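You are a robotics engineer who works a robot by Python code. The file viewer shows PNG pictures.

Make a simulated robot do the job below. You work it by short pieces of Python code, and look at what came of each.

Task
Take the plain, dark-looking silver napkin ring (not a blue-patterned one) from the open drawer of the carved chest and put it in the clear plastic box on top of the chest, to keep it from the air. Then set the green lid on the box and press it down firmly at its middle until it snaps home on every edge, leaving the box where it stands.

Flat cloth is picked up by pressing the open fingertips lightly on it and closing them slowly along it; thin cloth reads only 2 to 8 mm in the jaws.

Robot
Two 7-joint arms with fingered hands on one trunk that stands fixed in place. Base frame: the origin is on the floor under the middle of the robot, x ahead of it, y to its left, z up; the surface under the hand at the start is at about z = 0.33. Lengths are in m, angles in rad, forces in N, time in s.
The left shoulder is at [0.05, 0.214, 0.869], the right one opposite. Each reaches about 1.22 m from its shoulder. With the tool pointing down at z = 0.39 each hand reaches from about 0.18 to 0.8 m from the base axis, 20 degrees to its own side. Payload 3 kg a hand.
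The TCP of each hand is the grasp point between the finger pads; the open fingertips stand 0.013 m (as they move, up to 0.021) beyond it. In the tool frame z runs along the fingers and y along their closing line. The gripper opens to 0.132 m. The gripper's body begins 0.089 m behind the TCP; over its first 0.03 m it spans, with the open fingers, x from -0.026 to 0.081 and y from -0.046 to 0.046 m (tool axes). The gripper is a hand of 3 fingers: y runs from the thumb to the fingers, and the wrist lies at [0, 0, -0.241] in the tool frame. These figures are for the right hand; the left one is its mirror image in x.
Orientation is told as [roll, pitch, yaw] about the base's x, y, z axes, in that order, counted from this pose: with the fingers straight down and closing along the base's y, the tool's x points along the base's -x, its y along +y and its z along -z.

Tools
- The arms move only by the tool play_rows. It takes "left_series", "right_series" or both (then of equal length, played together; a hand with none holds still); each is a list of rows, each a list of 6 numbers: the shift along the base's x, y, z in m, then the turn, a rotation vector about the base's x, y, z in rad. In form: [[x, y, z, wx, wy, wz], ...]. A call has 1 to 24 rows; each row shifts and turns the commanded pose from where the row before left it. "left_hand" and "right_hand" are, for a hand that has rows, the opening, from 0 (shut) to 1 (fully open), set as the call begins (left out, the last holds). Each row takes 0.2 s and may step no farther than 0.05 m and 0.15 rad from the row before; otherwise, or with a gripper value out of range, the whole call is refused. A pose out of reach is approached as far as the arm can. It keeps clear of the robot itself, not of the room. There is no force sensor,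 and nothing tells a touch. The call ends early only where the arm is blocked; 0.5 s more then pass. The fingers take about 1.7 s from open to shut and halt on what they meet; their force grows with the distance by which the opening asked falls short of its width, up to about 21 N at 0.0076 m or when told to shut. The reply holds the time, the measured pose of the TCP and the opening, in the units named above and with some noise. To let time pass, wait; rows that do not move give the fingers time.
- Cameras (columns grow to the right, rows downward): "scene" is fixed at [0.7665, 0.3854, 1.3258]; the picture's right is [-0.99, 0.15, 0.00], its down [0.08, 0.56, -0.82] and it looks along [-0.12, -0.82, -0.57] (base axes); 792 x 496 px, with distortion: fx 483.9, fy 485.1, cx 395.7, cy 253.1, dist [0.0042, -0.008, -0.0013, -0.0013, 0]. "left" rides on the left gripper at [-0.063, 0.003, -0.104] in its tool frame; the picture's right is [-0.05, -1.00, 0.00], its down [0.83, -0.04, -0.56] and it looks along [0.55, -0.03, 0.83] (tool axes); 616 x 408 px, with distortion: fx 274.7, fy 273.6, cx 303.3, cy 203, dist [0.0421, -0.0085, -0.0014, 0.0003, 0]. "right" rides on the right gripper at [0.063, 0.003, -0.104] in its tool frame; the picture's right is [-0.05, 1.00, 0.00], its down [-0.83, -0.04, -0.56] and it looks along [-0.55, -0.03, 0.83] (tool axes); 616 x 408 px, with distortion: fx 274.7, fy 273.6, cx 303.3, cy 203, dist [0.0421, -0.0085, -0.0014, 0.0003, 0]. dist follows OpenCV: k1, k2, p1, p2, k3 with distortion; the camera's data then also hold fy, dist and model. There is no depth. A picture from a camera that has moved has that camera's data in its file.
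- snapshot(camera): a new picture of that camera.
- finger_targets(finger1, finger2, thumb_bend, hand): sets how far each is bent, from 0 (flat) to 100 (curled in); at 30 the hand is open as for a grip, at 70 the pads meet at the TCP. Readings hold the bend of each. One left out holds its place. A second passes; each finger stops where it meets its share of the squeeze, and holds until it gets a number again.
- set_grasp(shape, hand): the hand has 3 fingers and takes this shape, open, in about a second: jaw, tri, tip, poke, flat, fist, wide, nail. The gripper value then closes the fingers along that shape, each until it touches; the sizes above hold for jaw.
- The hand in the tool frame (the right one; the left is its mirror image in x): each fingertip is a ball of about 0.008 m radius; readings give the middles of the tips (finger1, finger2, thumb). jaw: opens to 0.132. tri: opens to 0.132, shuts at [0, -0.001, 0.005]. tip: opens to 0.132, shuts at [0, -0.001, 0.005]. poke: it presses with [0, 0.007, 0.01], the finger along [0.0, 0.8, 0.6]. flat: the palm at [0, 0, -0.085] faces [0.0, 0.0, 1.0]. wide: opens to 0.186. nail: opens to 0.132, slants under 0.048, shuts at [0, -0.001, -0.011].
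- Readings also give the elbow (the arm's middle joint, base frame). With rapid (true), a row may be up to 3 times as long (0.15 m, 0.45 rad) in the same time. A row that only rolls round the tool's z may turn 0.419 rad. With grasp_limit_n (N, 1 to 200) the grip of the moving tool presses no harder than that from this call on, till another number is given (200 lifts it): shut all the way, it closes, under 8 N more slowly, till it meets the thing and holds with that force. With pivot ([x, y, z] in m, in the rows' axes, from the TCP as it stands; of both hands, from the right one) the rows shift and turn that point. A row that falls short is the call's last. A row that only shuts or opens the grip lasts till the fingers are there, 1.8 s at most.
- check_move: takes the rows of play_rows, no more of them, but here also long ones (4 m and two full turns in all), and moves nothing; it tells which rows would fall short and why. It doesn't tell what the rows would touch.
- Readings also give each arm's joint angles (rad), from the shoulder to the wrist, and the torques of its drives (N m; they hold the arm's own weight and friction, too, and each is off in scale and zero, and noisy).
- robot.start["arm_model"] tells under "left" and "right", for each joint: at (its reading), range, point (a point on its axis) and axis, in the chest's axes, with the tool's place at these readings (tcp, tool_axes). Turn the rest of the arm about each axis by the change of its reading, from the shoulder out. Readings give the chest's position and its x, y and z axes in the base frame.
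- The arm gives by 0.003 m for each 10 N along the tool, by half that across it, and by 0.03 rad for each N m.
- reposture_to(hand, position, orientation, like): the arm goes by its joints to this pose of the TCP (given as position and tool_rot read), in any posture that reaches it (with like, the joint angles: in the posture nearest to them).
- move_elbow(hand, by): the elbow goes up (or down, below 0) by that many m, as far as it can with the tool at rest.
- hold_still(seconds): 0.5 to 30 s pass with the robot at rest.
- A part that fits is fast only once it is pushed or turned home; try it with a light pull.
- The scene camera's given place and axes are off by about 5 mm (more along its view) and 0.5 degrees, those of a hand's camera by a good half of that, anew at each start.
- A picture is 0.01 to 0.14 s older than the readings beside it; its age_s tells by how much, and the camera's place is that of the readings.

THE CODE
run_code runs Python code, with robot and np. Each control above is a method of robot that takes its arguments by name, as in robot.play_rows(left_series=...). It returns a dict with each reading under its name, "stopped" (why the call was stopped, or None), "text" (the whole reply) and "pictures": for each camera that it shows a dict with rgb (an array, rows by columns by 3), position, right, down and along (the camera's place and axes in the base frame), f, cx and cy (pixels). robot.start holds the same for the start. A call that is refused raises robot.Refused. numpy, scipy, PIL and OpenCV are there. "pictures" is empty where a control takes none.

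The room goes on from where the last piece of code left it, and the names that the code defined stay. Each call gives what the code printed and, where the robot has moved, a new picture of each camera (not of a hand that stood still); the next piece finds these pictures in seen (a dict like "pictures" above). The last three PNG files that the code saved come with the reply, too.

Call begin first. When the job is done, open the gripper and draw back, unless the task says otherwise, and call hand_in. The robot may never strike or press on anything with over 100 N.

Request:
begin()

```text
The code runs in /workdir/runs/start0.
time: 0.0
left_position: [0.6293, 0.0207, 1.0039]
left_tool_rot: [0.001, -0.001, -0.454]
left_width: 0.1319
left_shape: jaw
left_bend: [30.0, 30.0, 30.0]
left_fingertips: [[-0.012, 0.0735, 0.0048], [0.0116, 0.0743, 0.0048], [-0.0002, -0.0746, 0.0041]]
left_joint angles: [-0.225, 0.199, -0.072, 0.276, 0.12, 0.482, 1.408]
left_joint torques: [-0.25, -18.54, 3.93, -2.07, 0.02, -0.26, -0.3]
left_elbow: [0.3998, 0.0864, 1.376]
right_position: [0.4721, -0.5377, 1.0712]
right_tool_rot: [0.0, 0.0, -0.452]
right_width: 0.1316
right_shape: jaw
right_bend: [30.0, 30.0, 30.0]
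right_fingertips: [[0.0118, 0.074, 0.0056], [-0.0117, 0.0738, 0.005], [0.0002, -0.0753, 0.0036]]
right_joint angles: [0.438, 0.113, 0.159, 0.316, -0.298, 0.506, -1.651]
right_joint torques: [0.38, -10.04, -3.41, -4.9, 0.17, 0.09, -0.07]
right_elbow: [0.2646, -0.4156, 1.4267]
chest position: [0.0002, -0.0003, 0.9546]
chest axes: [[1.0, 0.0, 0.0], [0.0, 1.0, 0.0], [0.0, 0.0, 1.0]]
at 0 s; pictures: scene, right, left
```

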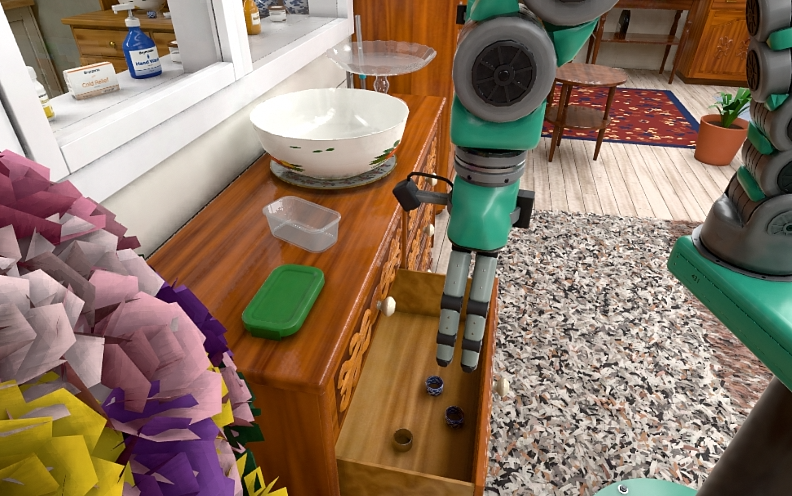

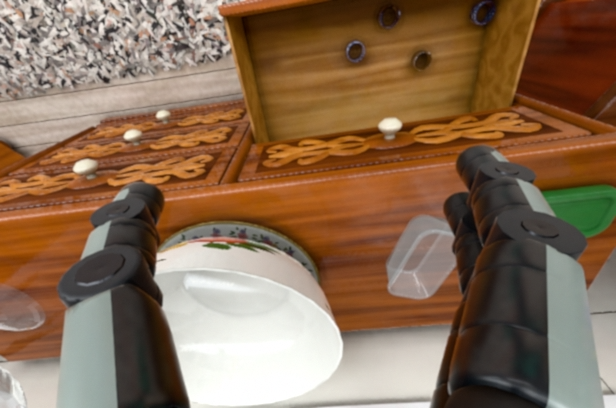

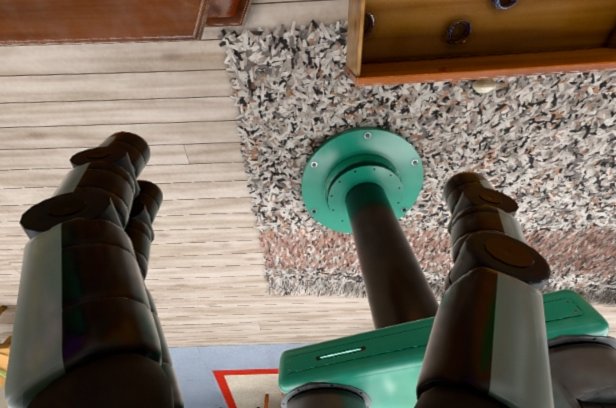

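```python
import numpy as np, cv2
from PIL import Image
s=robot.start
print(s.keys())
for k,v in s['pictures'].items():
    print(k,{a:(b if a!='rgb' else b.shape) for a,b in v.items()})
print(s['arm_model'])
def crop(pic,x0,y0,x1,y1,sc,name):
    im=Image.fromarray(np.asarray(pic['rgb']).astype(np.uint8)).crop((x0,y0,x1,y1))
    im=im.resize((int((x1-x0)*sc),int((y1-y0)*sc)),Image.BICUBIC); im.save(name)
crop(s['pictures']['scene'],220,170,520,496,3,'a.png')
crop(s['pictures']['right'],300,0,616,310,3,'b.png')
```

```text
dict_keys(['stopped', 'text', 'time', 'left_position', 'left_tool_rot', 'left_width', 'left_shape', 'left_bend', 'left_fingertips', 'left_joint angles', 'left_joint torques', 'left_elbow', 'right_position', 'right_tool_rot', 'right_width', 'right_shape', 'right_bend', 'right_fingertips', 'right_joint angles', 'right_joint torques', 'right_elbow', 'chest position', 'chest axes', 'pictures', 'arm_model'])
scene {'position': array([0.7665, 0.3854, 1.3258]), 'right': array([-0.9891,  0.1472,  0.    ]), 'down': array([ 0.0833,  0.5599, -0.8243]), 'along': array([-0.1213, -0.8154, -0.5661]), 'f': 483.9, 'cx': 395.7, 'cy': 253.1, 'fy': 485.1, 'dist': array([ 0.0042, -0.008 , -0.0013, -0.0013,  0.    ]), 'model': 'radial', 'age_s': 0.041, 'rgb': (496, 792, 3)}
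right {'position': array([ 0.4173, -0.5084,  1.1773]), 'right': array([ 4.855e-01,  8.742e-01, -3.000e-04]), 'down': array([ 0.7274, -0.4037,  0.5549]), 'along': array([ 0.4851, -0.2696, -0.8319]), 'f': 274.7, 'cx': 303.3, 'cy': 203.0, 'fy': 273.6, 'dist': array([ 0.0421, -0.0085, -0.0014,  0.0003,  0.    ]), 'model': 'radial', 'age_s': 0.037, 'rgb': (408, 616, 3)}
left {'position': array([ 0.6878, -0.0045,  1.1082]), 'right': array([-3.899e-01, -9.208e-01, -2.000e-04]), 'down': array([-0.7663,  0.3243,  0.5546]), 'along': array([-0.5107,  0.2164, -0.8321]), 'f': 274.7, 'cx': 303.3, 'cy': 203.0, 'fy': 273.6, 'dist': array([ 0.0421, -0.0085, -0.0014,  0.0003,  0.    ]), 'model': 'radial', 'age_s': 0.032, 'rgb': (408, 616, 3)}
{'left': {'at': [-0.22585, 0.19844, -0.07173, 0.27489, 0.1199, 0.48084, 1.40866], 'range': [[-2.46091, 2.46091], [-0.41888, 0.64577], [-0.62832, 0.62832], [-0.29671, 0.64577], [-2.86234, 2.86234], [-0.68068, 0.68068], [-3.00197, 3.00197]], 'point': [[0.05, 0.2138, -0.085], [0.0931, 0.2038, 0.1441], [0.1746, 0.1795, 0.2694], [0.4027, 0.0883, 0.4214], [0.4747, 0.0667, 0.4117], [0.6299, 0.0201, 0.2928], [0.6299, 0.0201, 0.2328]], 'axis': [[0.0, 0.0, 1.0], [0.672, 2.9238, 0.0], [-1.6139, 0.3709, 1.1215], [1.1996, 3.7863, 0.474], [-0.95, 0.285, 0.1279], [0.8619, 2.8735, -0.0002], [0.0002, 0.0, 1.0]], 'slides': [False, False, False, False, False, False, False], 'tcp': [0.6299, 0.0201, 0.0515], 'tool_axes': [[-0.8989, 0.4381, 0.0001], [0.4381, 0.8989, -0.0001], [-0.0002, 0.0, -1.0]]}, 'right': {'at': [0.43895, 0.11414, 0.15882, 0.31625, -0.29915, 0.50649, -1.65038], 'range': [[-2.46091, 2.46091], [-0.41888, 0.64577], [-0.62832, 0.62832], [-0.29671, 0.64577], [-2.86234, 2.86234], [-0.68068, 0.68068], [-3.00197, 3.00197]], 'point': [[0.05, -0.2137, -0.085], [0.0733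, -0.2247, 0.1491], [0.114, -0.2571, 0.2909], [0.2643, -0.4149, 0.4736], [0.3295, -0.4534, 0.4697], [0.4728, -0.538, 0.36], [0.4728, -0.538, 0.3]], 'axis': [[0.0, 0.0, -1.0], [1.275, 2.7156, 0.0], [1.7052, -0.8006, -0.6718], [1.9949, 3.2611, 1.1771], [0.8601, -0.5076, -0.0512], [1.5249, 2.5836, 0.0001], [0.0001, 0.0, -1.0]], 'slides': [False, False, False, False, False, False, False], 'tcp': [0.4728, -0.538, 0.1187], 'tool_axes': [[-0.8989, 0.4382, 0.0], [0.4382, 0.8989, 0.0], [0.0001, 0.0, -1.0]]}}
at 0 s; pictures: a.png, b.png
```

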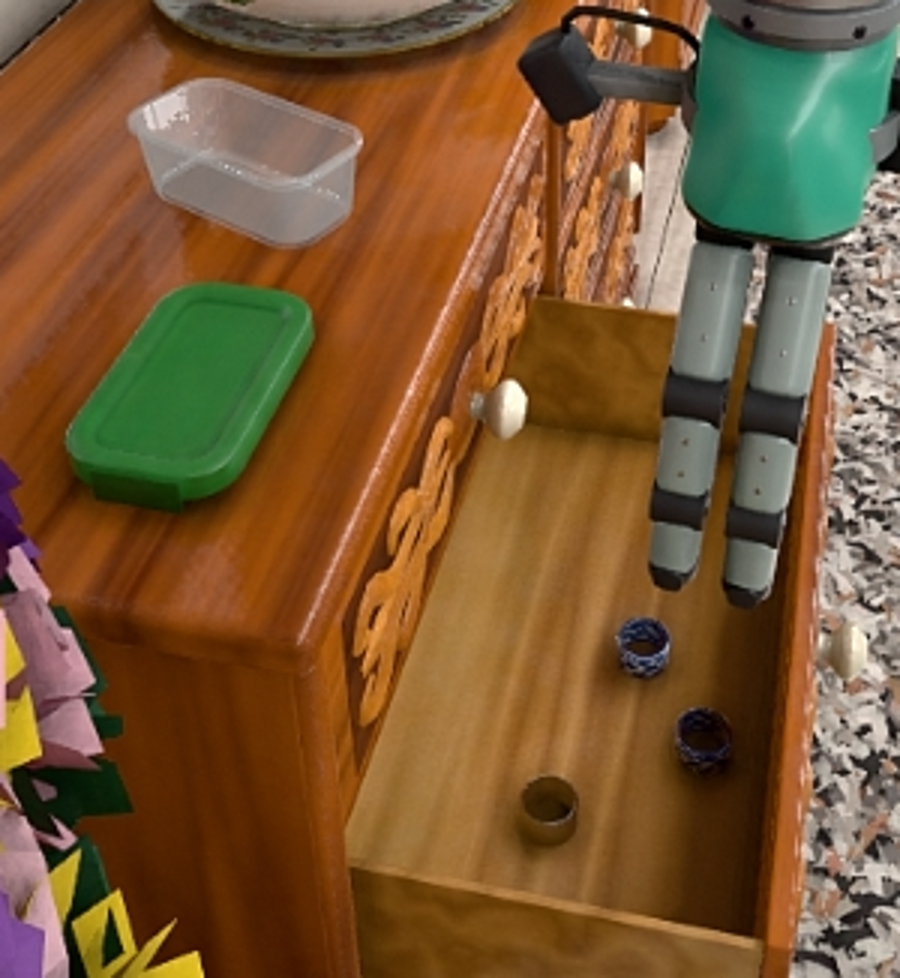

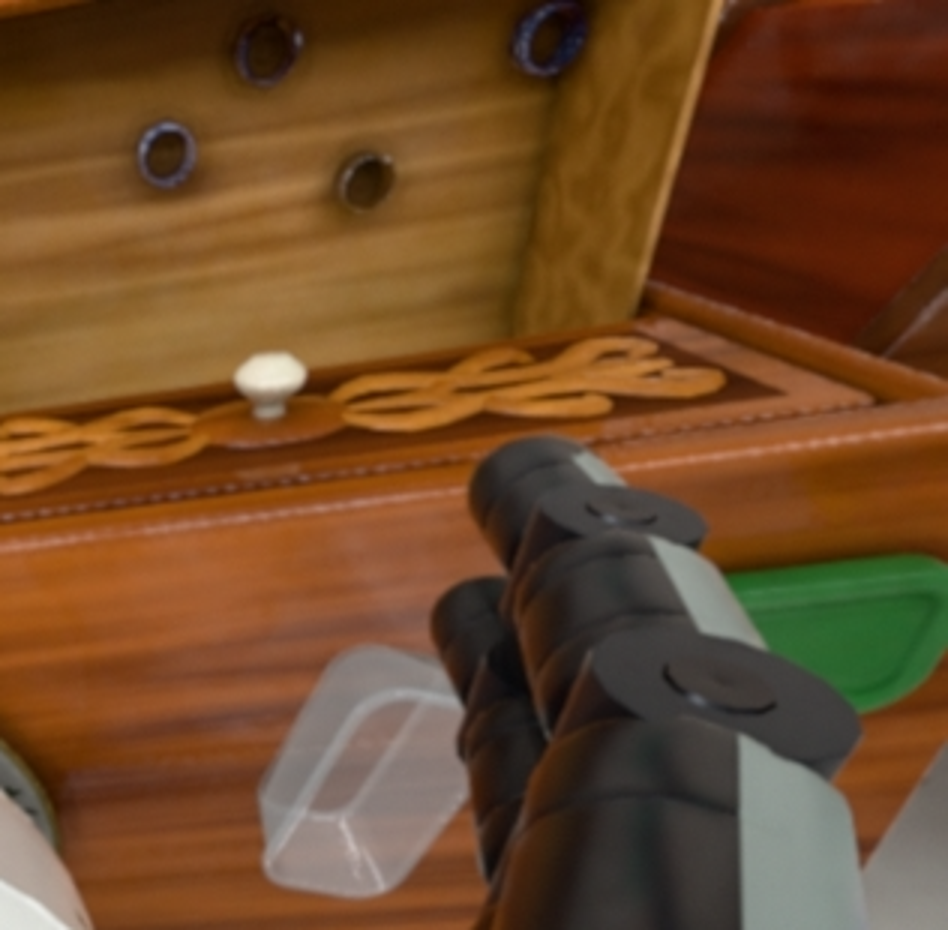

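```python
from scipy.spatial.transform import Rotation as Ro
def K(p): return np.array([[p['f'],0,p['cx']],[0,p.get('fy',p['f']),p['cy']],[0,0,1.]])
def Rc(p): return np.array([p['right'],p['down'],p['along']])
def ray(p,u,v):
    q=cv2.undistortPoints(np.array([[[u,v]]],float),K(p),np.asarray(p['dist'],float))[0,0]
    d=Rc(p).T@np.array([q[0],q[1],1.]); return np.asarray(p['position'],float),d/np.linalg.norm(d)
def proj(p,X):
    X=np.atleast_2d(np.asarray(X,float)); c=(X-p['position'])@Rc(p).T
    uv,_=cv2.projectPoints(c,np.zeros(3),np.zeros(3),K(p),np.asarray(p['dist'],float)); return uv[:,0]
def onz(p,u,v,z):
    o,d=ray(p,u,v); return o+d*(z-o[2])/d[2]
def tri(*obs):
    A=np.zeros((3,3));b=np.zeros(3);rs=[]
    for p,u,v in obs:
        o,d=ray(p,u,v);M=np.eye(3)-np.outer(d,d);A+=M;b+=M@o;rs.append((o,M))
    X=np.linalg.solve(A,b); return X.round(4),[round(float(np.linalg.norm(M@(X-o))),4) for o,M in rs]
np.set_printoptions(precision=4,suppress=True)
S0,R0,L0=[s['pictures'][k] for k in('scene','right','left')]
print('plain',tri((S0,402.7,436.5),(R0,422,60.5)))
print('blue1',tri((S0,434,383),(R0,355.5,51.5)))
print('blue2',tri((S0,454.5,414),(R0,389.5,16),(L0,458,32)))
print('knob',tri((S0,389,306),(R0,390,125)))
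print('drawer corner left back top',tri((S0,335.5,458),(R0,513,106)))
print('drawer corner right back top',tri((S0,398,269),(R0,257,143)))
print('drawer front knob',tri((S0,503,386.5),(L0,485,86)))
print('chest corner',tri((S0,321,385),(R0,608,130)))
print('lid',tri((S0,284,297),(R0,580,210)))
print('box',tri((S0,302,215),(R0,425,262)))
```

```text
plain (array([ 0.6521, -0.281 ,  0.3535]), [0.0012, 0.0012])
blue1 (array([ 0.5473, -0.4249,  0.3505]), [0.0007, 0.0007])
blue2 (array([ 0.5191, -0.3228,  0.3496]), [0.0024, 0.0011, 0.003])
knob (array([ 0.6614, -0.4399,  0.6118]), [0.0027, 0.0027])
drawer corner left back top (array([ 0.8062, -0.1605,  0.4961]), [0.0073, 0.0073])
drawer corner right back top (array([ 0.5932, -0.746 ,  0.4845]), [0.0021, 0.0021])
drawer front knob (array([ 0.397 , -0.3428,  0.4074]), [0.0011, 0.0011])
chest corner (array([ 0.8073, -0.1444,  0.7143]), [0.0011, 0.0011])
lid (array([ 0.8566, -0.2528,  0.8121]), [0.0019, 0.0019])
box (array([ 0.8303, -0.4944,  0.8303]), [0.0016, 0.0016])
at 0 s; pictures: none, as the robot has not moved
```

```python
R00=np.diag([-1.,1,-1])
def Rof(rpy): return Ro.from_euler('xyz',rpy).as_matrix()@R00
def rpyof(R): return Ro.from_matrix(R@R00).as_euler('xyz')
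last=dict(s)
def upd(r):
    global last
    last=r
    if r.get('stopped'): print('STOPPED',r['stopped'])
    return r
def pose(h): return np.array(last[h+'_position']),Rof(last[h+'_tool_rot'])
def rows_to(h,pos=None,R=None,step=0.04,astep=0.12,frm=None):
    p0,Ra=pose(h) if frm is None else frm
    dp=np.zeros(3) if pos is None else np.asarray(pos,float)-p0
    dw=np.zeros(3) if R is None else Ro.from_matrix(R@Ra.T).as_rotvec()
    n=max(1,int(np.ceil(max(np.linalg.norm(dp)/step,np.linalg.norm(dw)/astep))))
    return [list(map(float,np.r_[dp/n,dw/n]))]*n
def show(h):
    print(h,'pos',last[h+'_position'],'rot',last[h+'_tool_rot'],'w',last[h+'_width'],'bend',last[h+'_bend'],'\n  q',last[h+'_joint angles'],'tau',last[h+'_joint torques'],'elbow',last[h+'_elbow'])
def play(h,rows,grip=None,**kw):
    for i in range(0,len(rows),24):
        a={h+'_series':rows[i:i+24]}
        if grip is not None and i==0: a[h+'_hand']=grip
        r=upd(robot.play_rows(**a,**kw))
        if r.get('stopped'): break
    return r
def go(h,pos=None,R=None,step=0.04,astep=0.12,grip=None,quiet=False,**kw):
    r=play(h,rows_to(h,pos,R,step,astep),grip,**kw)
    if not quiet: show(h)
    return r
def chk(h,pos=None,R=None):
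    r=robot.check_move(**{h+'_series':rows_to(h,pos,R,0.3,0.6)}); print(r['text']); return r
def snap(c): 
    r=robot.snapshot(camera=c); return r['pictures'][c]
def save(p,name,sc=1): 
    h,w=p['rgb'].shape[:2]; crop(p,0,0,w,h,sc,name)
chk('left',[0.42,0.25,1.03])
r=go('left',[0.42,0.25,1.03])
chk('right',[0.62,-0.28,1.07],Rof([0,0,-0.35]))
r=go('right',[0.62,-0.28,1.07],Rof([0,0,-0.35]))
print(r['text'])
```

```text
every row is in reach
left fingertips at the last pose, as now bent (base frame): [[0.464, 0.311, 1.026], [0.442, 0.321, 1.026], [0.388, 0.182, 1.027]]
left pos [0.4204, 0.2507, 1.0315] rot [-0.002, -0.006, -0.456] w 0.1319 bend [30.0, 30.0, 30.0] 
  q [0.066, -0.014, 0.052, 0.503, -0.11, 0.391, 1.1] tau [-0.58, -11.67, 2.12, -0.74, 0.14, -0.63, -0.2] elbow [0.2075, 0.2466, 1.4496]
every row is in reach
right fingertips at the last pose, as now bent (base frame): [[0.635, -0.207, 1.066], [0.657, -0.215, 1.066], [0.595, -0.351, 1.067]]
right pos [0.622, -0.2788, 1.0707] rot [-0.006, 0.004, -0.354] w 0.1316 bend [30.0, 30.0, 30.0] 
  q [0.087, 0.161, 0.017, 0.272, -0.033, 0.525, -1.319] tau [0.21, -10.2, -0.85, -5.73, 0.28, 0.31, -0.03] elbow [0.3783, -0.2543, 1.4149]
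time: 4.2
left_position: [0.4203, 0.2507, 1.0315]
left_tool_rot: [0.0, -0.001, -0.455]
left_width: 0.1319
left_shape: jaw
left_bend: [30.0, 30.0, 30.0]
left_fingertips: [[-0.012, 0.0735, 0.0048], [0.0116, 0.0743, 0.0048], [-0.0002, -0.0746, 0.0041]]
left_joint angles: [0.063, -0.012, 0.051, 0.503, -0.11, 0.391, 1.1]
left_joint torques: [-0.02, -10.42, 2.22, -1.52, -0.01, -0.38, -0.35]
left_elbow: [0.2098, 0.2457, 1.4534]
right_position: [0.622, -0.2788, 1.0707]
right_tool_rot: [-0.006, 0.004, -0.354]
right_width: 0.1316
right_shape: jaw
right_bend: [30.0, 30.0, 30.0]
right_fingertips: [[0.0118, 0.074, 0.0056], [-0.0117, 0.0738, 0.005], [0.0002, -0.0753, 0.0036]]
right_joint angles: [0.087, 0.161, 0.017, 0.272, -0.033, 0.525, -1.319]
right_joint torques: [0.21, -10.2, -0.85, -5.73, 0.28, 0.31, -0.03]
right_elbow: [0.3783, -0.2543, 1.4149]
right joints allow a turn about the tool's z of: [4.363, -1.745]
chest position: [0.0002, -0.0003, 0.9546]
chest axes: [[1.0, -0.0001, 0.0], [0.0001, 1.0, 0.0], [0.0, 0.0, 1.0]]
at 4 s; pictures: scene, right, left
```

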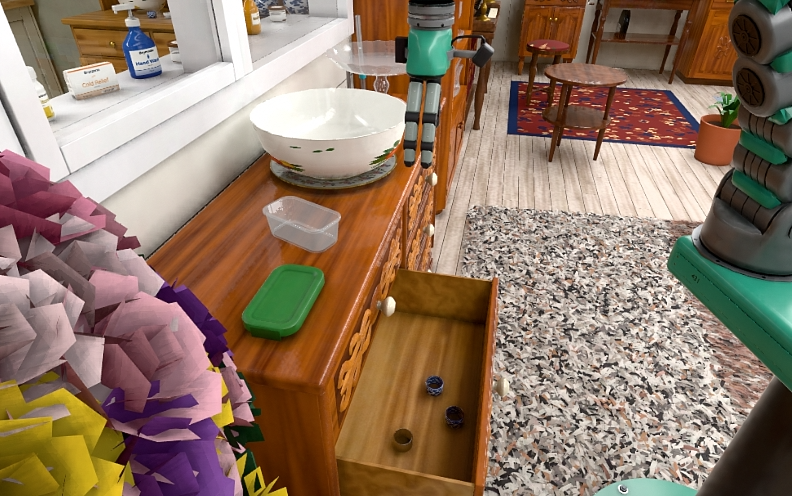

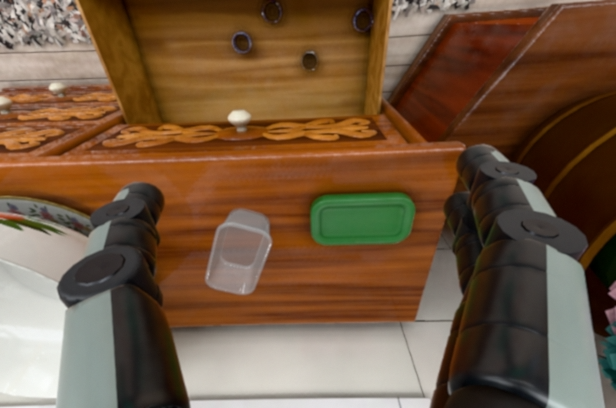

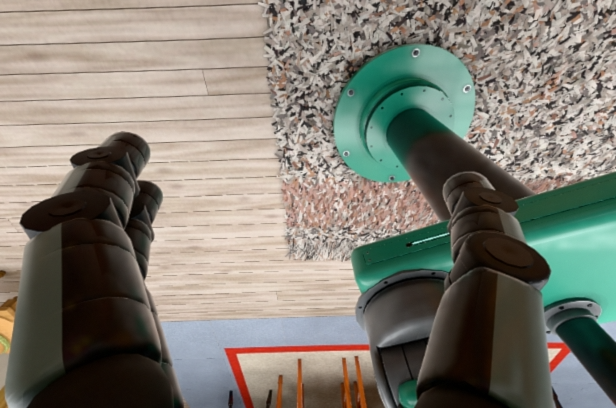

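```python
S1,R1=seen['scene'],seen['right']
crop(S1,230,180,360,350,7,'a.png')
crop(R1,190,170,430,310,5,'b.png')
crop(R1,200,0,400,140,5,'c.png')
```

```text
at 4 s; pictures: a.png, b.png, c.png
```

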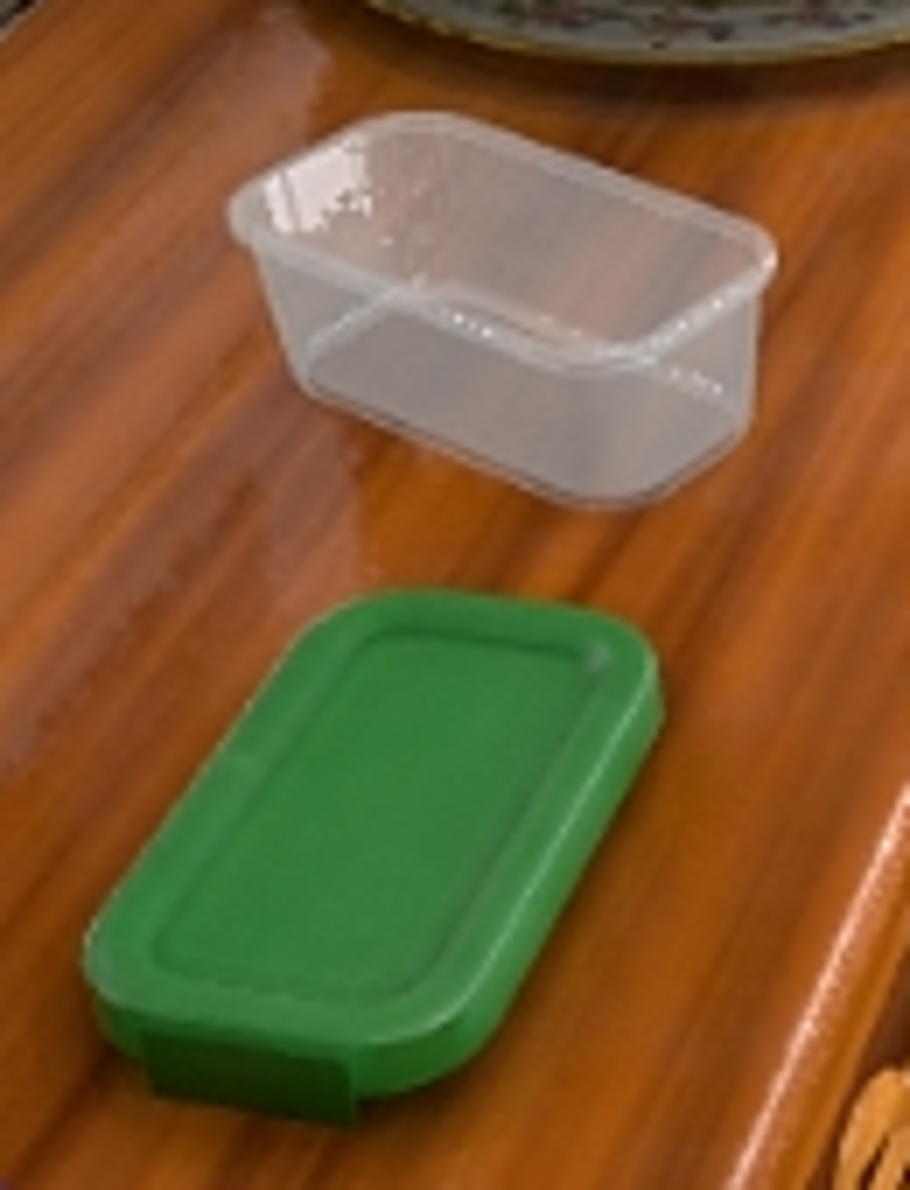

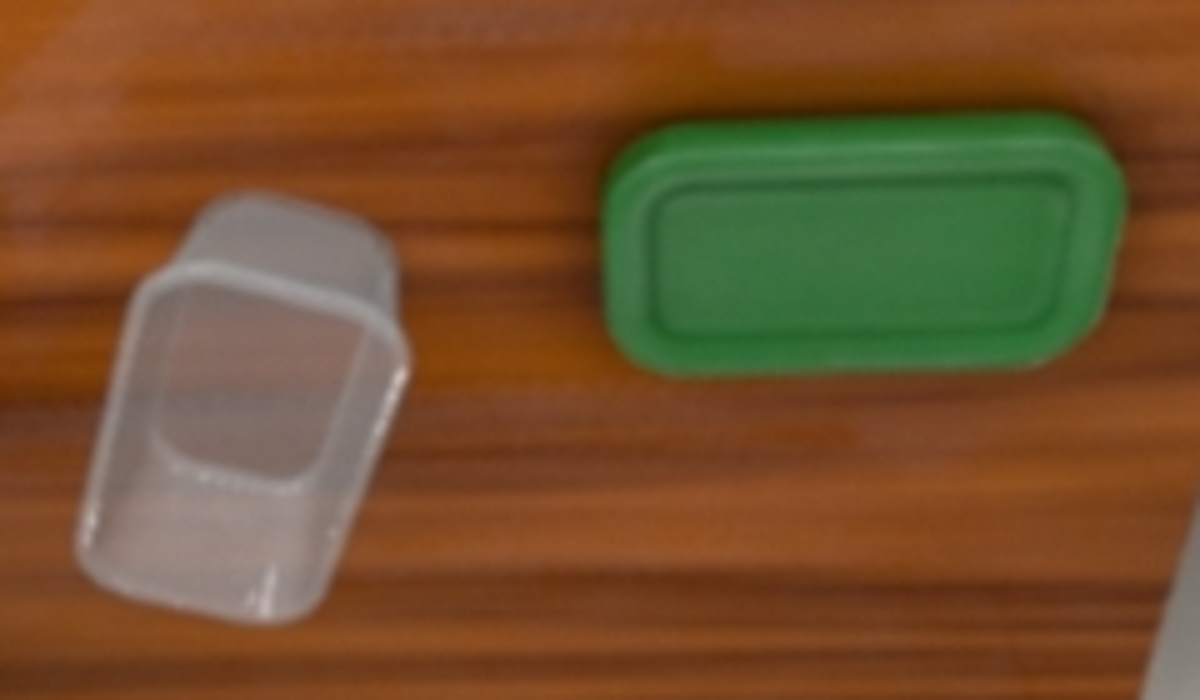

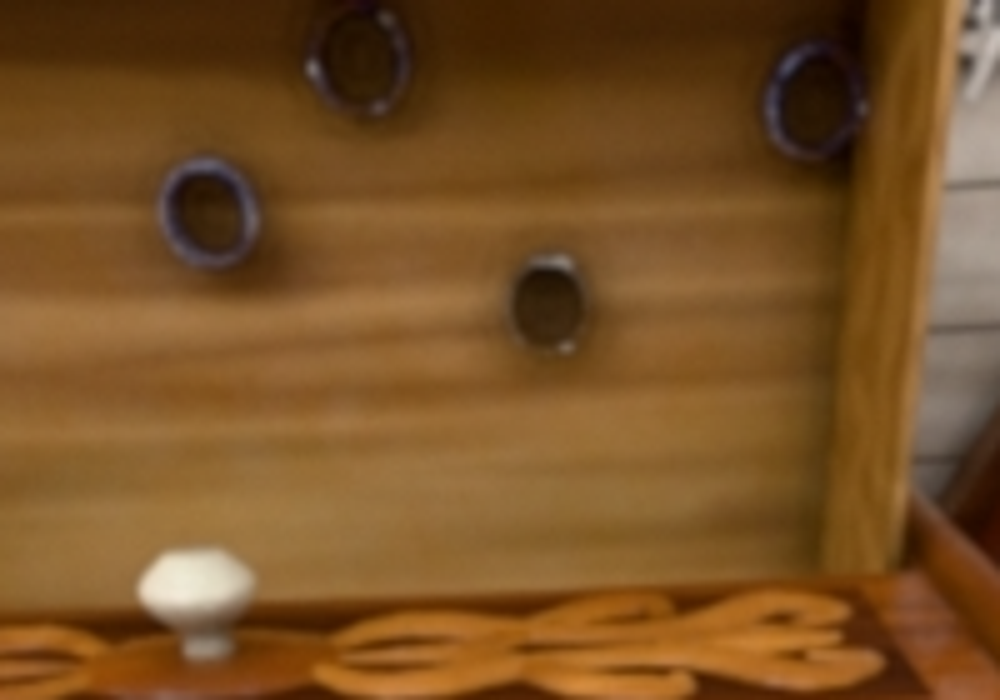

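```python
def cu(X,Y,x0,y0,sc): return (x0+(X+.5)/sc-.5,y0+(Y+.5)/sc-.5)
a=lambda X,Y:(S1,)+cu(X,Y,230,180,7)
b=lambda X,Y:(R1,)+cu(X,Y,190,170,5)
c=lambda X,Y:(R1,)+cu(X,Y,200,0,5)
print('lid c',tri(a(385,805),b(862,258)))
print('lid rec corner near-front', tri(a(400,995),b(1068,180)))
print('lid rec corner far-front', tri(a(600,660),b(660,190)))
print('lid rec corner far-back', tri(a(375,635),b(662,335)))
print('box c',tri(a(503,243),b(240,448)))
print('ring',tri((S1,402.5,436),c(548,303),(R0,422,60.5)))
print('knob',tri((S1,389,306),c(197,585),(R0,390,125)))
print('chest top corner',tri((S1,321,384),(R1,463,145)))
print('chest top back corner',tri((S1,145,263),(R1,416,321)))
```

```text
lid c (array([ 0.8609, -0.2765,  0.8017]), [0.002, 0.002])
lid rec corner near-front (array([ 0.855 , -0.2062,  0.8027]), [0.0022, 0.0022])
lid rec corner far-front (array([ 0.8087, -0.3295,  0.8005]), [0.002, 0.002])
lid rec corner far-back (array([ 0.8672, -0.3513,  0.7997]), [0.0027, 0.0027])
box c (array([ 0.8317, -0.495 ,  0.8324]), [0.0023, 0.0023])
ring (array([ 0.6515, -0.281 ,  0.3547]), [0.0001, 0.0015, 0.0016])
knob (array([ 0.661 , -0.4406,  0.6119]), [0.0027, 0.0012, 0.0028])
chest top corner (array([ 0.8048, -0.0973,  0.7722]), [0.0007, 0.0007])
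chest top back corner (array([ 1.0471, -0.2527,  0.8931]), [0.0095, 0.0095])
at 4 s; pictures: none, as the robot has not moved
```

```python
nn=np.array([np.cos(-0.35),np.sin(-0.35),0]); tt=np.array([-nn[1],nn[0],0])
def nt(X): X=np.asarray(X); return np.array([X@nn,X@tt,X[2]])
def W(n,t,z): return n*nn+t*tt+np.array([0,0,z])
for uv in [(100,160),(200,155),(300,150),(400,145),(460,143)]: print(uv,nt(onz(R1,*uv,0.775)))
print(nt([0.6515,-0.281,0.3547]))
chk('right',W(0.62,-0.04,0.62),Rof([0,0,-0.35]))
r=go('right',W(0.62,-0.04,1.0),Rof([0,0,-0.35]))
r=go('right',W(0.62,-0.04,0.62),Rof([0,0,-0.35]))
print(nt(last['right_elbow']))
```

```text
(100, 160) [ 0.7842 -0.3758  0.775 ]
(200, 155) [ 0.7828 -0.219   0.775 ]
(300, 150) [ 0.7824 -0.0628  0.775 ]
(400, 145) [0.7831 0.0895 0.775 ]
(460, 143) [0.7855 0.1779 0.775 ]
[ 0.7084 -0.0406  0.3547]
every row is in reach
right fingertips at the last pose, as now bent (base frame): [[0.581, -0.178, 0.616], [0.604, -0.186, 0.617], [0.542, -0.322, 0.617]]
right pos [0.5671, -0.2523, 1.0016] rot [0.005, -0.003, -0.345] w 0.1316 bend [30.0, 30.0, 30.0] 
  q [0.063, 0.115, 0.012, 0.391, -0.019, 0.41, -1.292] tau [0.6, -10.53, -0.34, -3.27, 0.11, -0.68, -0.08] elbow [0.349, -0.2358, 1.4071]
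right pos [0.5697, -0.25, 0.6189] rot [0.006, 0.004, -0.353] w 0.1316 bend [30.0, 30.0, 30.0] 
  q [0.066, 0.325, 0.01, 0.468, -0.023, 0.099, -1.281] tau [0.34, -11.62, -0.14, -2.98, 0.2, 0.47, -0.01] elbow [0.5052, -0.2487, 1.1471]
[ 0.5598 -0.0604  1.1471]
at 8 s; pictures: scene, right
```

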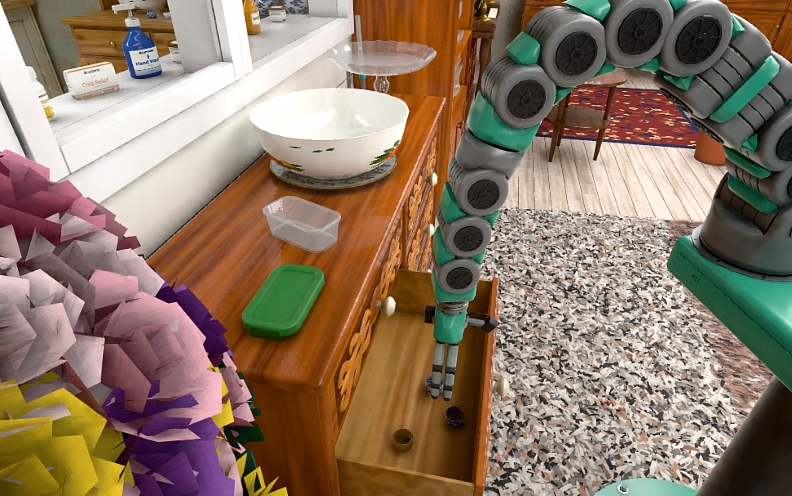

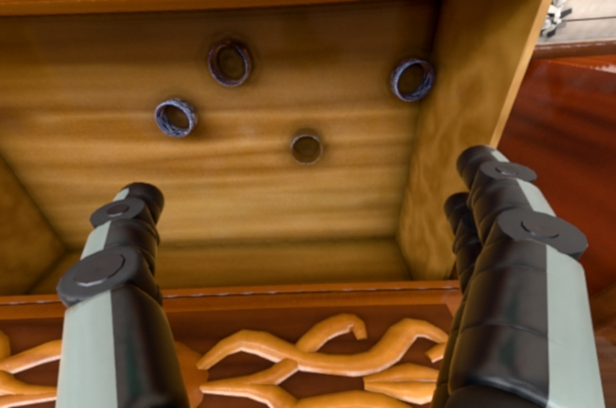

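```python
S2,R2=seen['scene'],seen['right']
crop(R2,140,25,450,180,4,'a.png')
crop(R2,280,120,335,175,14,'b.png')
crop(S2,380,415,425,460,16,'c.png')
print(tri((R2,306.5,149),c(548,303),(R0,422,60.5),(S2,402.5,436)))
print(tri((R2,306.5,149),(S2,402.5,436)))
```

```text
(array([ 0.6519, -0.2811,  0.3557]), [0.0016, 0.002, 0.0012, 0.0008])
(array([ 0.6523, -0.2808,  0.3564]), [0.0011, 0.0011])
at 8 s; pictures: a.png, b.png, c.png
```

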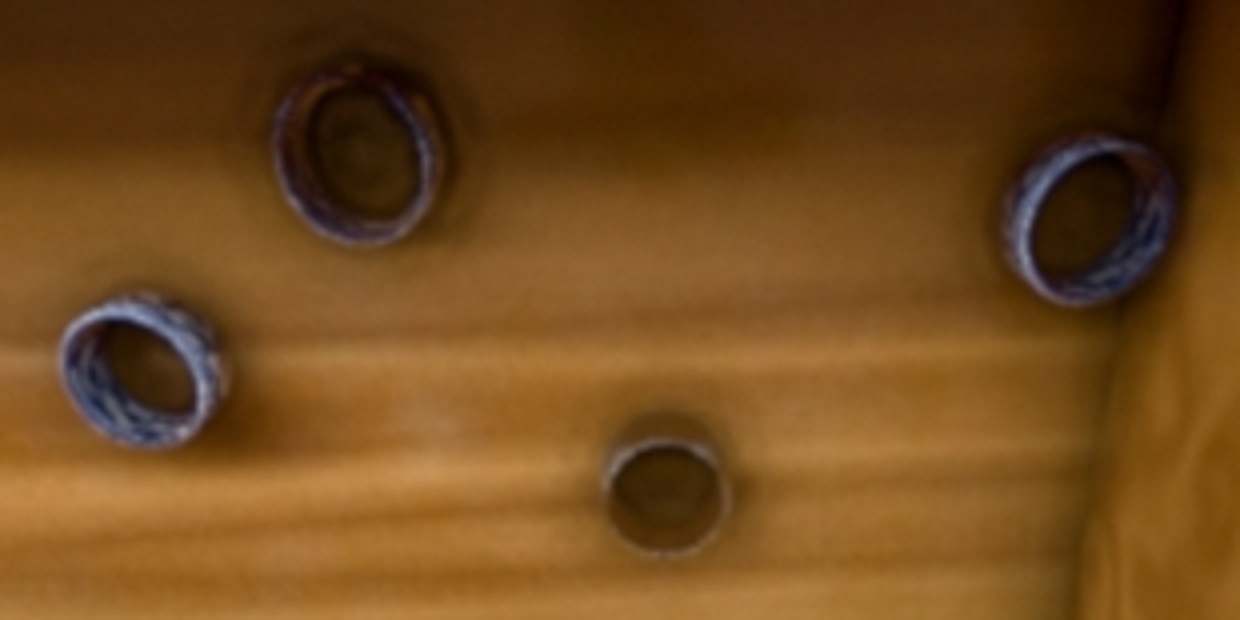

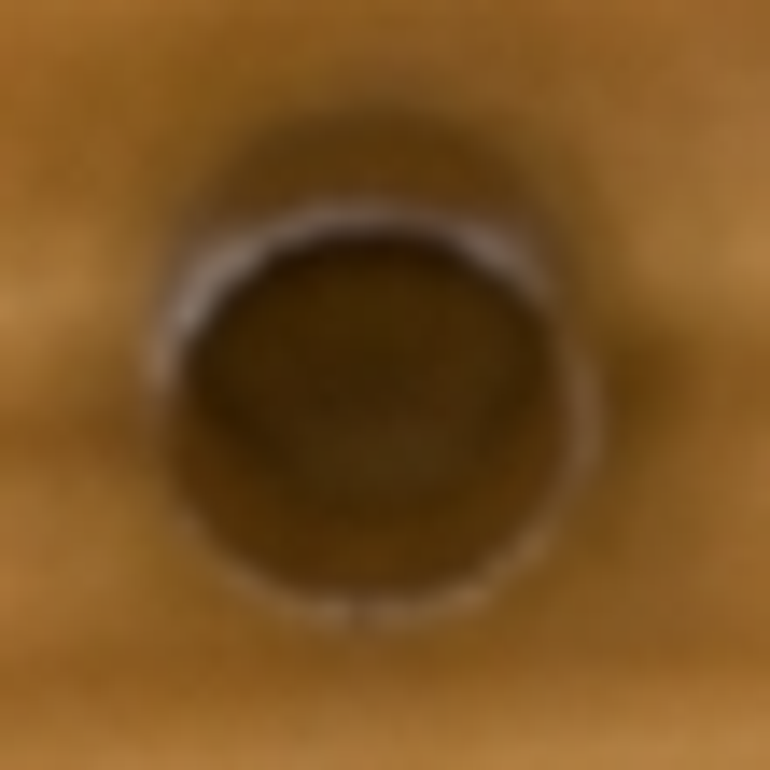

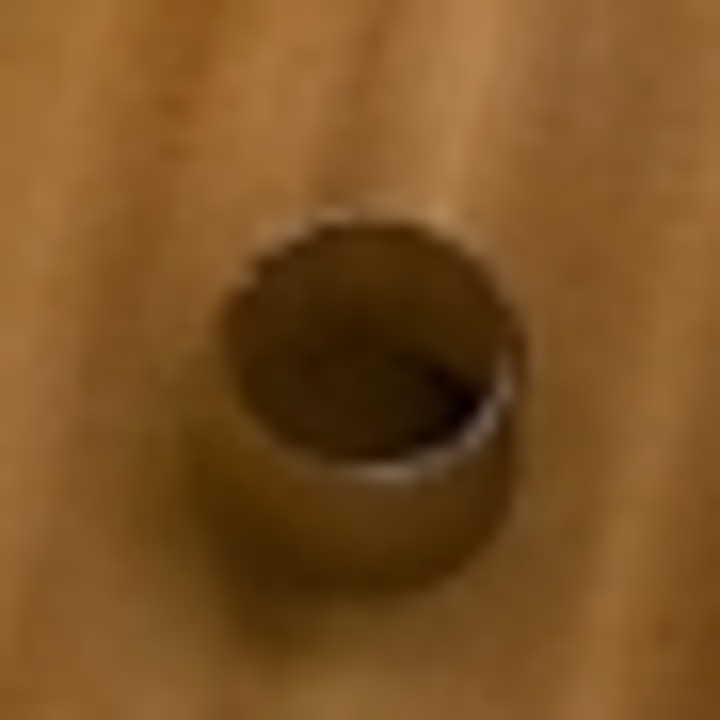

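```python
Rg=Rof([0,-0.18,-0.35])
ring=np.array([0.652,-0.281,0.357])
chk('right',[0.652,-0.281,0.346],Rg)
hov=ring-Rg[:,2]*0.08
r=go('right',hov,Rg,grip=0.7,step=0.03)
print(nt(last['right_elbow']),last['right_fingertips'])
```

```text
every row is in reach
right fingertips at the last pose, as now bent (base frame): [[0.667, -0.208, 0.338], [0.689, -0.216, 0.343], [0.627, -0.352, 0.342]]
right pos [0.6386, -0.2757, 0.4336] rot [-0.005, -0.181, -0.354] w 0.0892 bend [42.0, 42.0, 44.0] 
  q [0.557, 0.494, -0.414, 0.335, -0.309, 0.051, -0.642] tau [0.28, -11.1, 0.82, -2.36, 0.1, 0.54, -0.05] elbow [0.5224, -0.2566, 0.956]
[ 0.5787 -0.0619  0.956 ] [[0.0125, 0.054, 0.0054], [-0.0113, 0.0536, 0.0049], [-0.0007, -0.0545, 0.0032]]
at 10 s; pictures: scene, right
```

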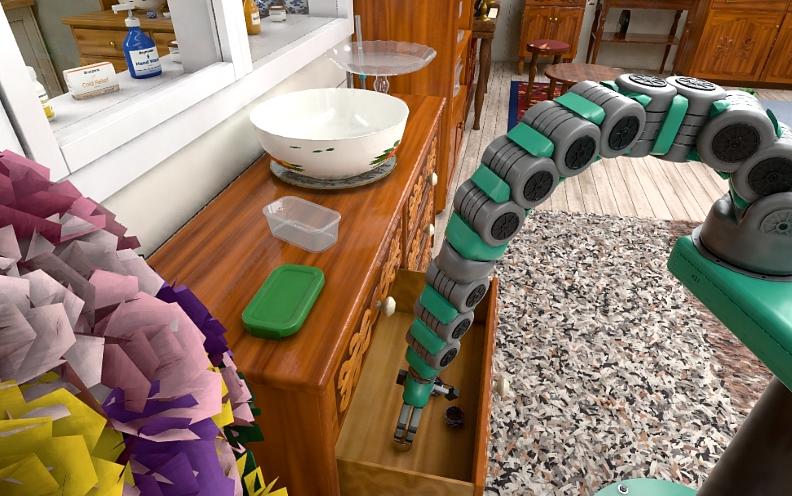

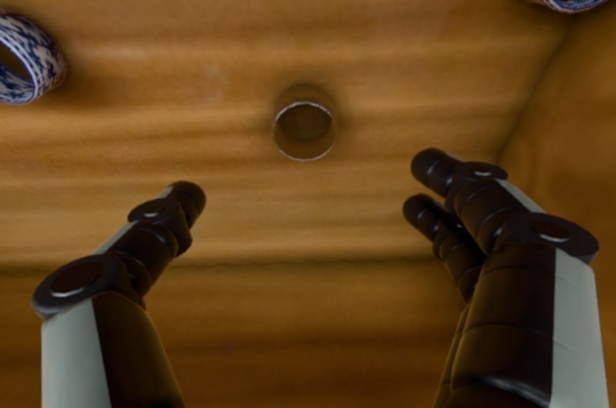

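```python
S3,R3=seen['scene'],seen['right']
crop(R3,260,75,350,175,9,'a.png')
print(tri((R3,303.7,131),(R2,306.6,149.3)))
print(tri((R3,303.7,131),(R2,306.6,149.3),(S2,403,436)))
for uv in [(272,129),(335.5,132),(304,101.5),(303,160.5)]: print(onz(R3,*uv,0.357))
print(onz(R3,303.7,131,0.357))
```

```text
(array([ 0.6579, -0.2836,  0.345 ]), [0.0004, 0.0004])
(array([ 0.6517, -0.2808,  0.357 ]), [0.0006, 0.0017, 0.0018])
[ 0.6415 -0.3005  0.357 ]
[ 0.6608 -0.2617  0.357 ]
[ 0.6326 -0.2731  0.357 ]
[ 0.6737 -0.2915  0.357 ]
[ 0.6515 -0.2814  0.357 ]
at 10 s; pictures: a.png
```

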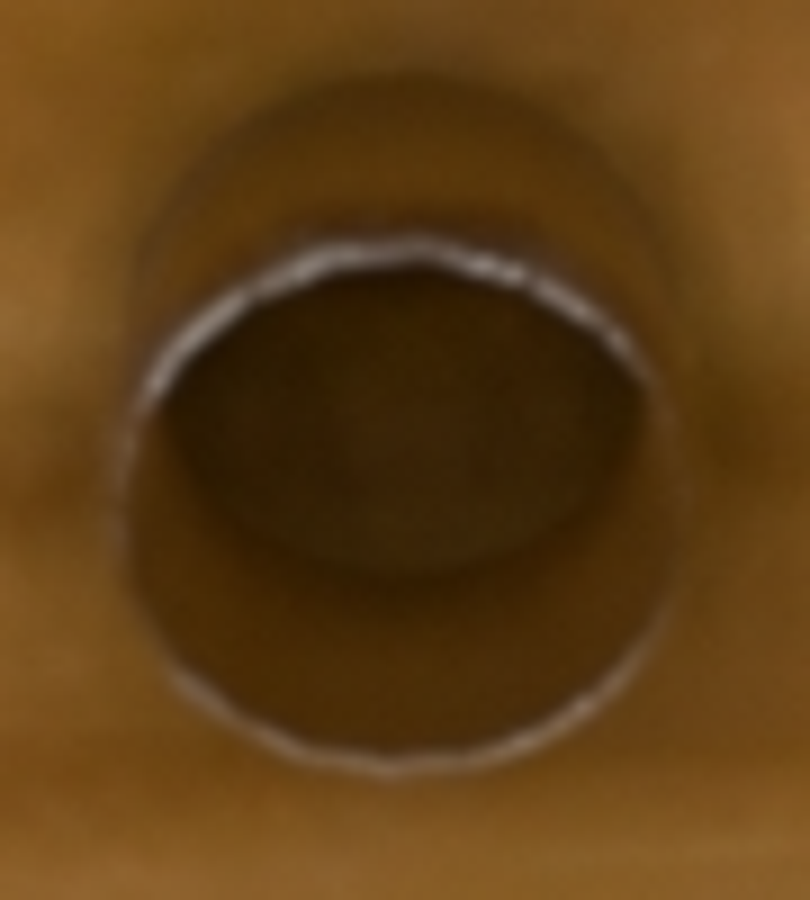

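```python
pn=onz(R3,304,101,0.357)
for z in (0.335,0.33,0.325): print(z,proj(R3,[pn[0],pn[1],z]))
g=np.array([0.6520,-0.2816,0.350])
r=go('right',g-Rg[:,2]*0.02,Rg,step=0.02)
r=go('right',g,Rg,step=0.008)
```

```text
0.335 [[303.7729  86.9438]]
0.33 [[303.7272  84.061 ]]
0.325 [[303.6832  81.2804]]
right pos [0.6485, -0.2802, 0.3711] rot [-0.006, -0.184, -0.345] w 0.0892 bend [42.0, 42.0, 44.0] 
  q [0.677, 0.578, -0.415, 0.267, -0.737, 0.105, -0.391] tau [0.9, -11.26, -1.2, -0.32, 0.22, -0.13, -0.01] elbow [0.5143, -0.2934, 0.8825]
right pos [0.651, -0.2818, 0.3513] rot [0.005, -0.18, -0.348] w 0.0892 bend [42.0, 42.0, 44.0] 
  q [0.677, 0.602, -0.391, 0.248, -0.792, 0.112, -0.405] tau [0.4, -10.97, -2.99, -2.7, 0.14, -0.09, -0.07] elbow [0.5128, -0.3014, 0.8623]
at 12 s; pictures: scene, right
```

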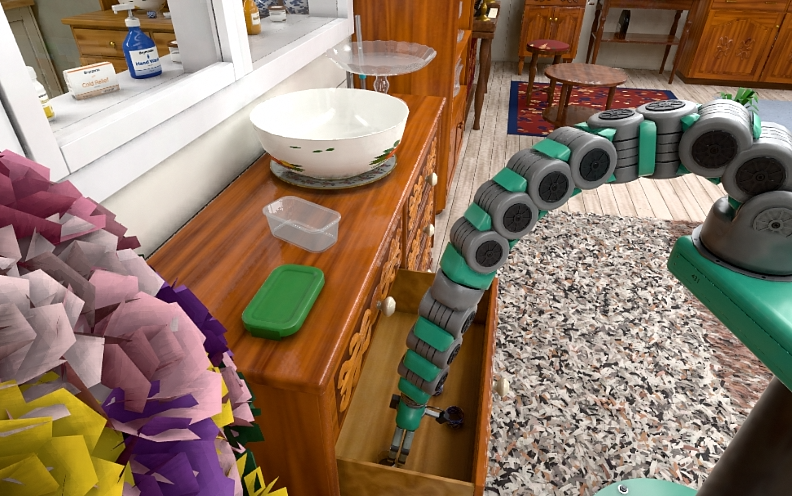

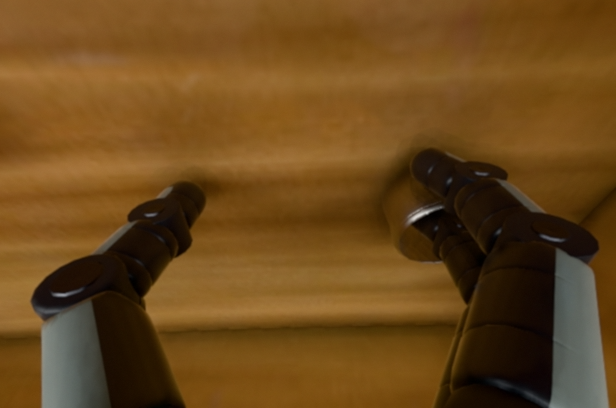

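```python
S4,R4=snap('scene'),snap('right')
crop(R4,360,130,520,290,6,'a.png')
crop(S4,360,380,480,480,8,'b.png')
print(r['text'])
print(onz(R4,430,232,0.357),nt(onz(R4,430,232,0.357)))
```

```text
time: 12.2
left_position: [0.4202, 0.2511, 1.0315]
left_tool_rot: [0.0, -0.001, -0.455]
left_width: 0.1319
left_shape: jaw
left_bend: [30.0, 30.0, 30.0]
left_fingertips: [[-0.012, 0.0735, 0.0048], [0.0116, 0.0743, 0.0048], [-0.0002, -0.0746, 0.0041]]
left_joint angles: [0.065, -0.014, 0.051, 0.503, -0.11, 0.391, 1.1]
left_joint torques: [-0.6, -10.69, 1.67, -1.76, 0.06, -0.2, -0.22]
left_elbow: [0.2079, 0.2476, 1.4492]
right_position: [0.651, -0.2818, 0.3513]
right_tool_rot: [0.005, -0.18, -0.348]
right_width: 0.0892
right_shape: jaw
right_bend: [42.0, 42.0, 44.0]
right_fingertips: [[0.0125, 0.054, 0.0054], [-0.0113, 0.0536, 0.0049], [-0.0007, -0.0545, 0.0032]]
right_joint angles: [0.677, 0.602, -0.391, 0.248, -0.792, 0.112, -0.405]
right_joint torques: [0.4, -10.97, -2.99, -2.7, 0.14, -0.09, -0.07]
right_elbow: [0.5128, -0.3014, 0.8623]
right joints allow a turn about the tool's z of: [3.316, -2.618]
chest position: [0.0002, -0.0003, 0.9546]
chest axes: [[1.0, 0.0, 0.0], [0.0, 1.0, 0.0], [0.0, 0.0, 1.0]]
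[ 0.6947 -0.2348  0.357 ] [0.733  0.0176 0.357 ]
at 12 s; pictures: a.png, b.png
```

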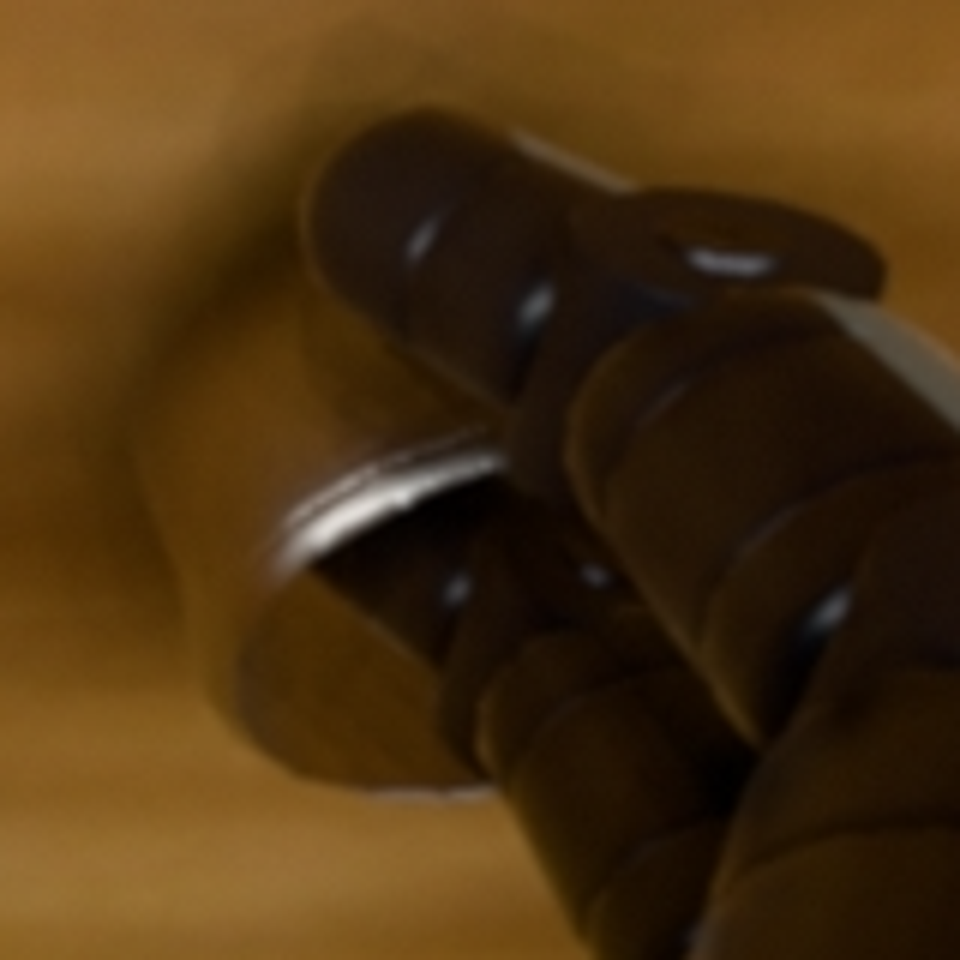

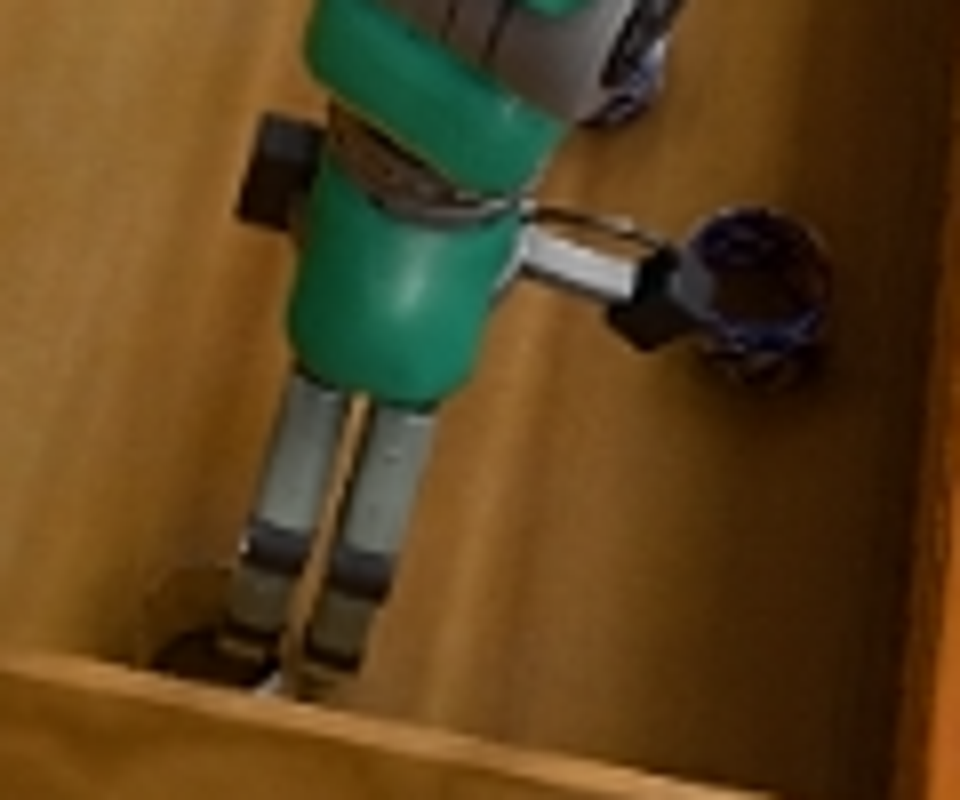

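```python
def brief(h='right'):
    print(np.array(last[h+'_position']),np.array(last[h+'_tool_rot']),np.array(last[h+'_joint angles']),'t',last['time'],'w',last[h+'_width'])
for i in range(10):
    r=play('right',[[0,0,0.004,0,0,0]]); brief()
```

```text
[ 0.6504 -0.2829  0.3545] [ 0.005 -0.181 -0.348] [ 0.677  0.597 -0.394  0.251 -0.785  0.11  -0.4  ] t 12.8 w 0.0892
[ 0.6502 -0.2819  0.3584] [ 0.005 -0.181 -0.348] [ 0.675  0.593 -0.396  0.255 -0.771  0.108 -0.403] t 13.5 w 0.0892
[ 0.6518 -0.2817  0.3624] [ 0.005 -0.181 -0.346] [ 0.674  0.588 -0.398  0.258 -0.754  0.106 -0.412] t 14.2 w 0.0892
[ 0.6518 -0.2822  0.3657] [ 0.005 -0.181 -0.348] [ 0.67   0.585 -0.4    0.26  -0.735  0.103 -0.421] t 14.7 w 0.0892
[ 0.6515 -0.2835  0.3696] [ 0.005 -0.181 -0.348] [ 0.668  0.579 -0.401  0.264 -0.716  0.101 -0.429] t 15.4 w 0.0892
[ 0.6513 -0.2825  0.3732] [ 0.005 -0.181 -0.348] [ 0.665  0.574 -0.403  0.267 -0.698  0.099 -0.436] t 15.8 w 0.0892
[ 0.6512 -0.2826  0.3776] [ 0.007 -0.181 -0.348] [ 0.663  0.569 -0.407  0.271 -0.679  0.096 -0.445] t 16.3 w 0.0892
[ 0.6512 -0.2818  0.3814] [ 0.007 -0.181 -0.346] [ 0.66   0.565 -0.408  0.274 -0.661  0.094 -0.452] t 16.8 w 0.0892
[ 0.652  -0.2819  0.3869] [ 0.006 -0.185 -0.346] [ 0.658  0.56  -0.41   0.278 -0.639  0.093 -0.463] t 17.3 w 0.0892
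[ 0.6531 -0.2812  0.391 ] [ 0.004 -0.183 -0.346] [ 0.654  0.555 -0.412  0.279 -0.613  0.091 -0.48 ] t 18.0 w 0.0892
at 18 s; pictures: scene, right
```

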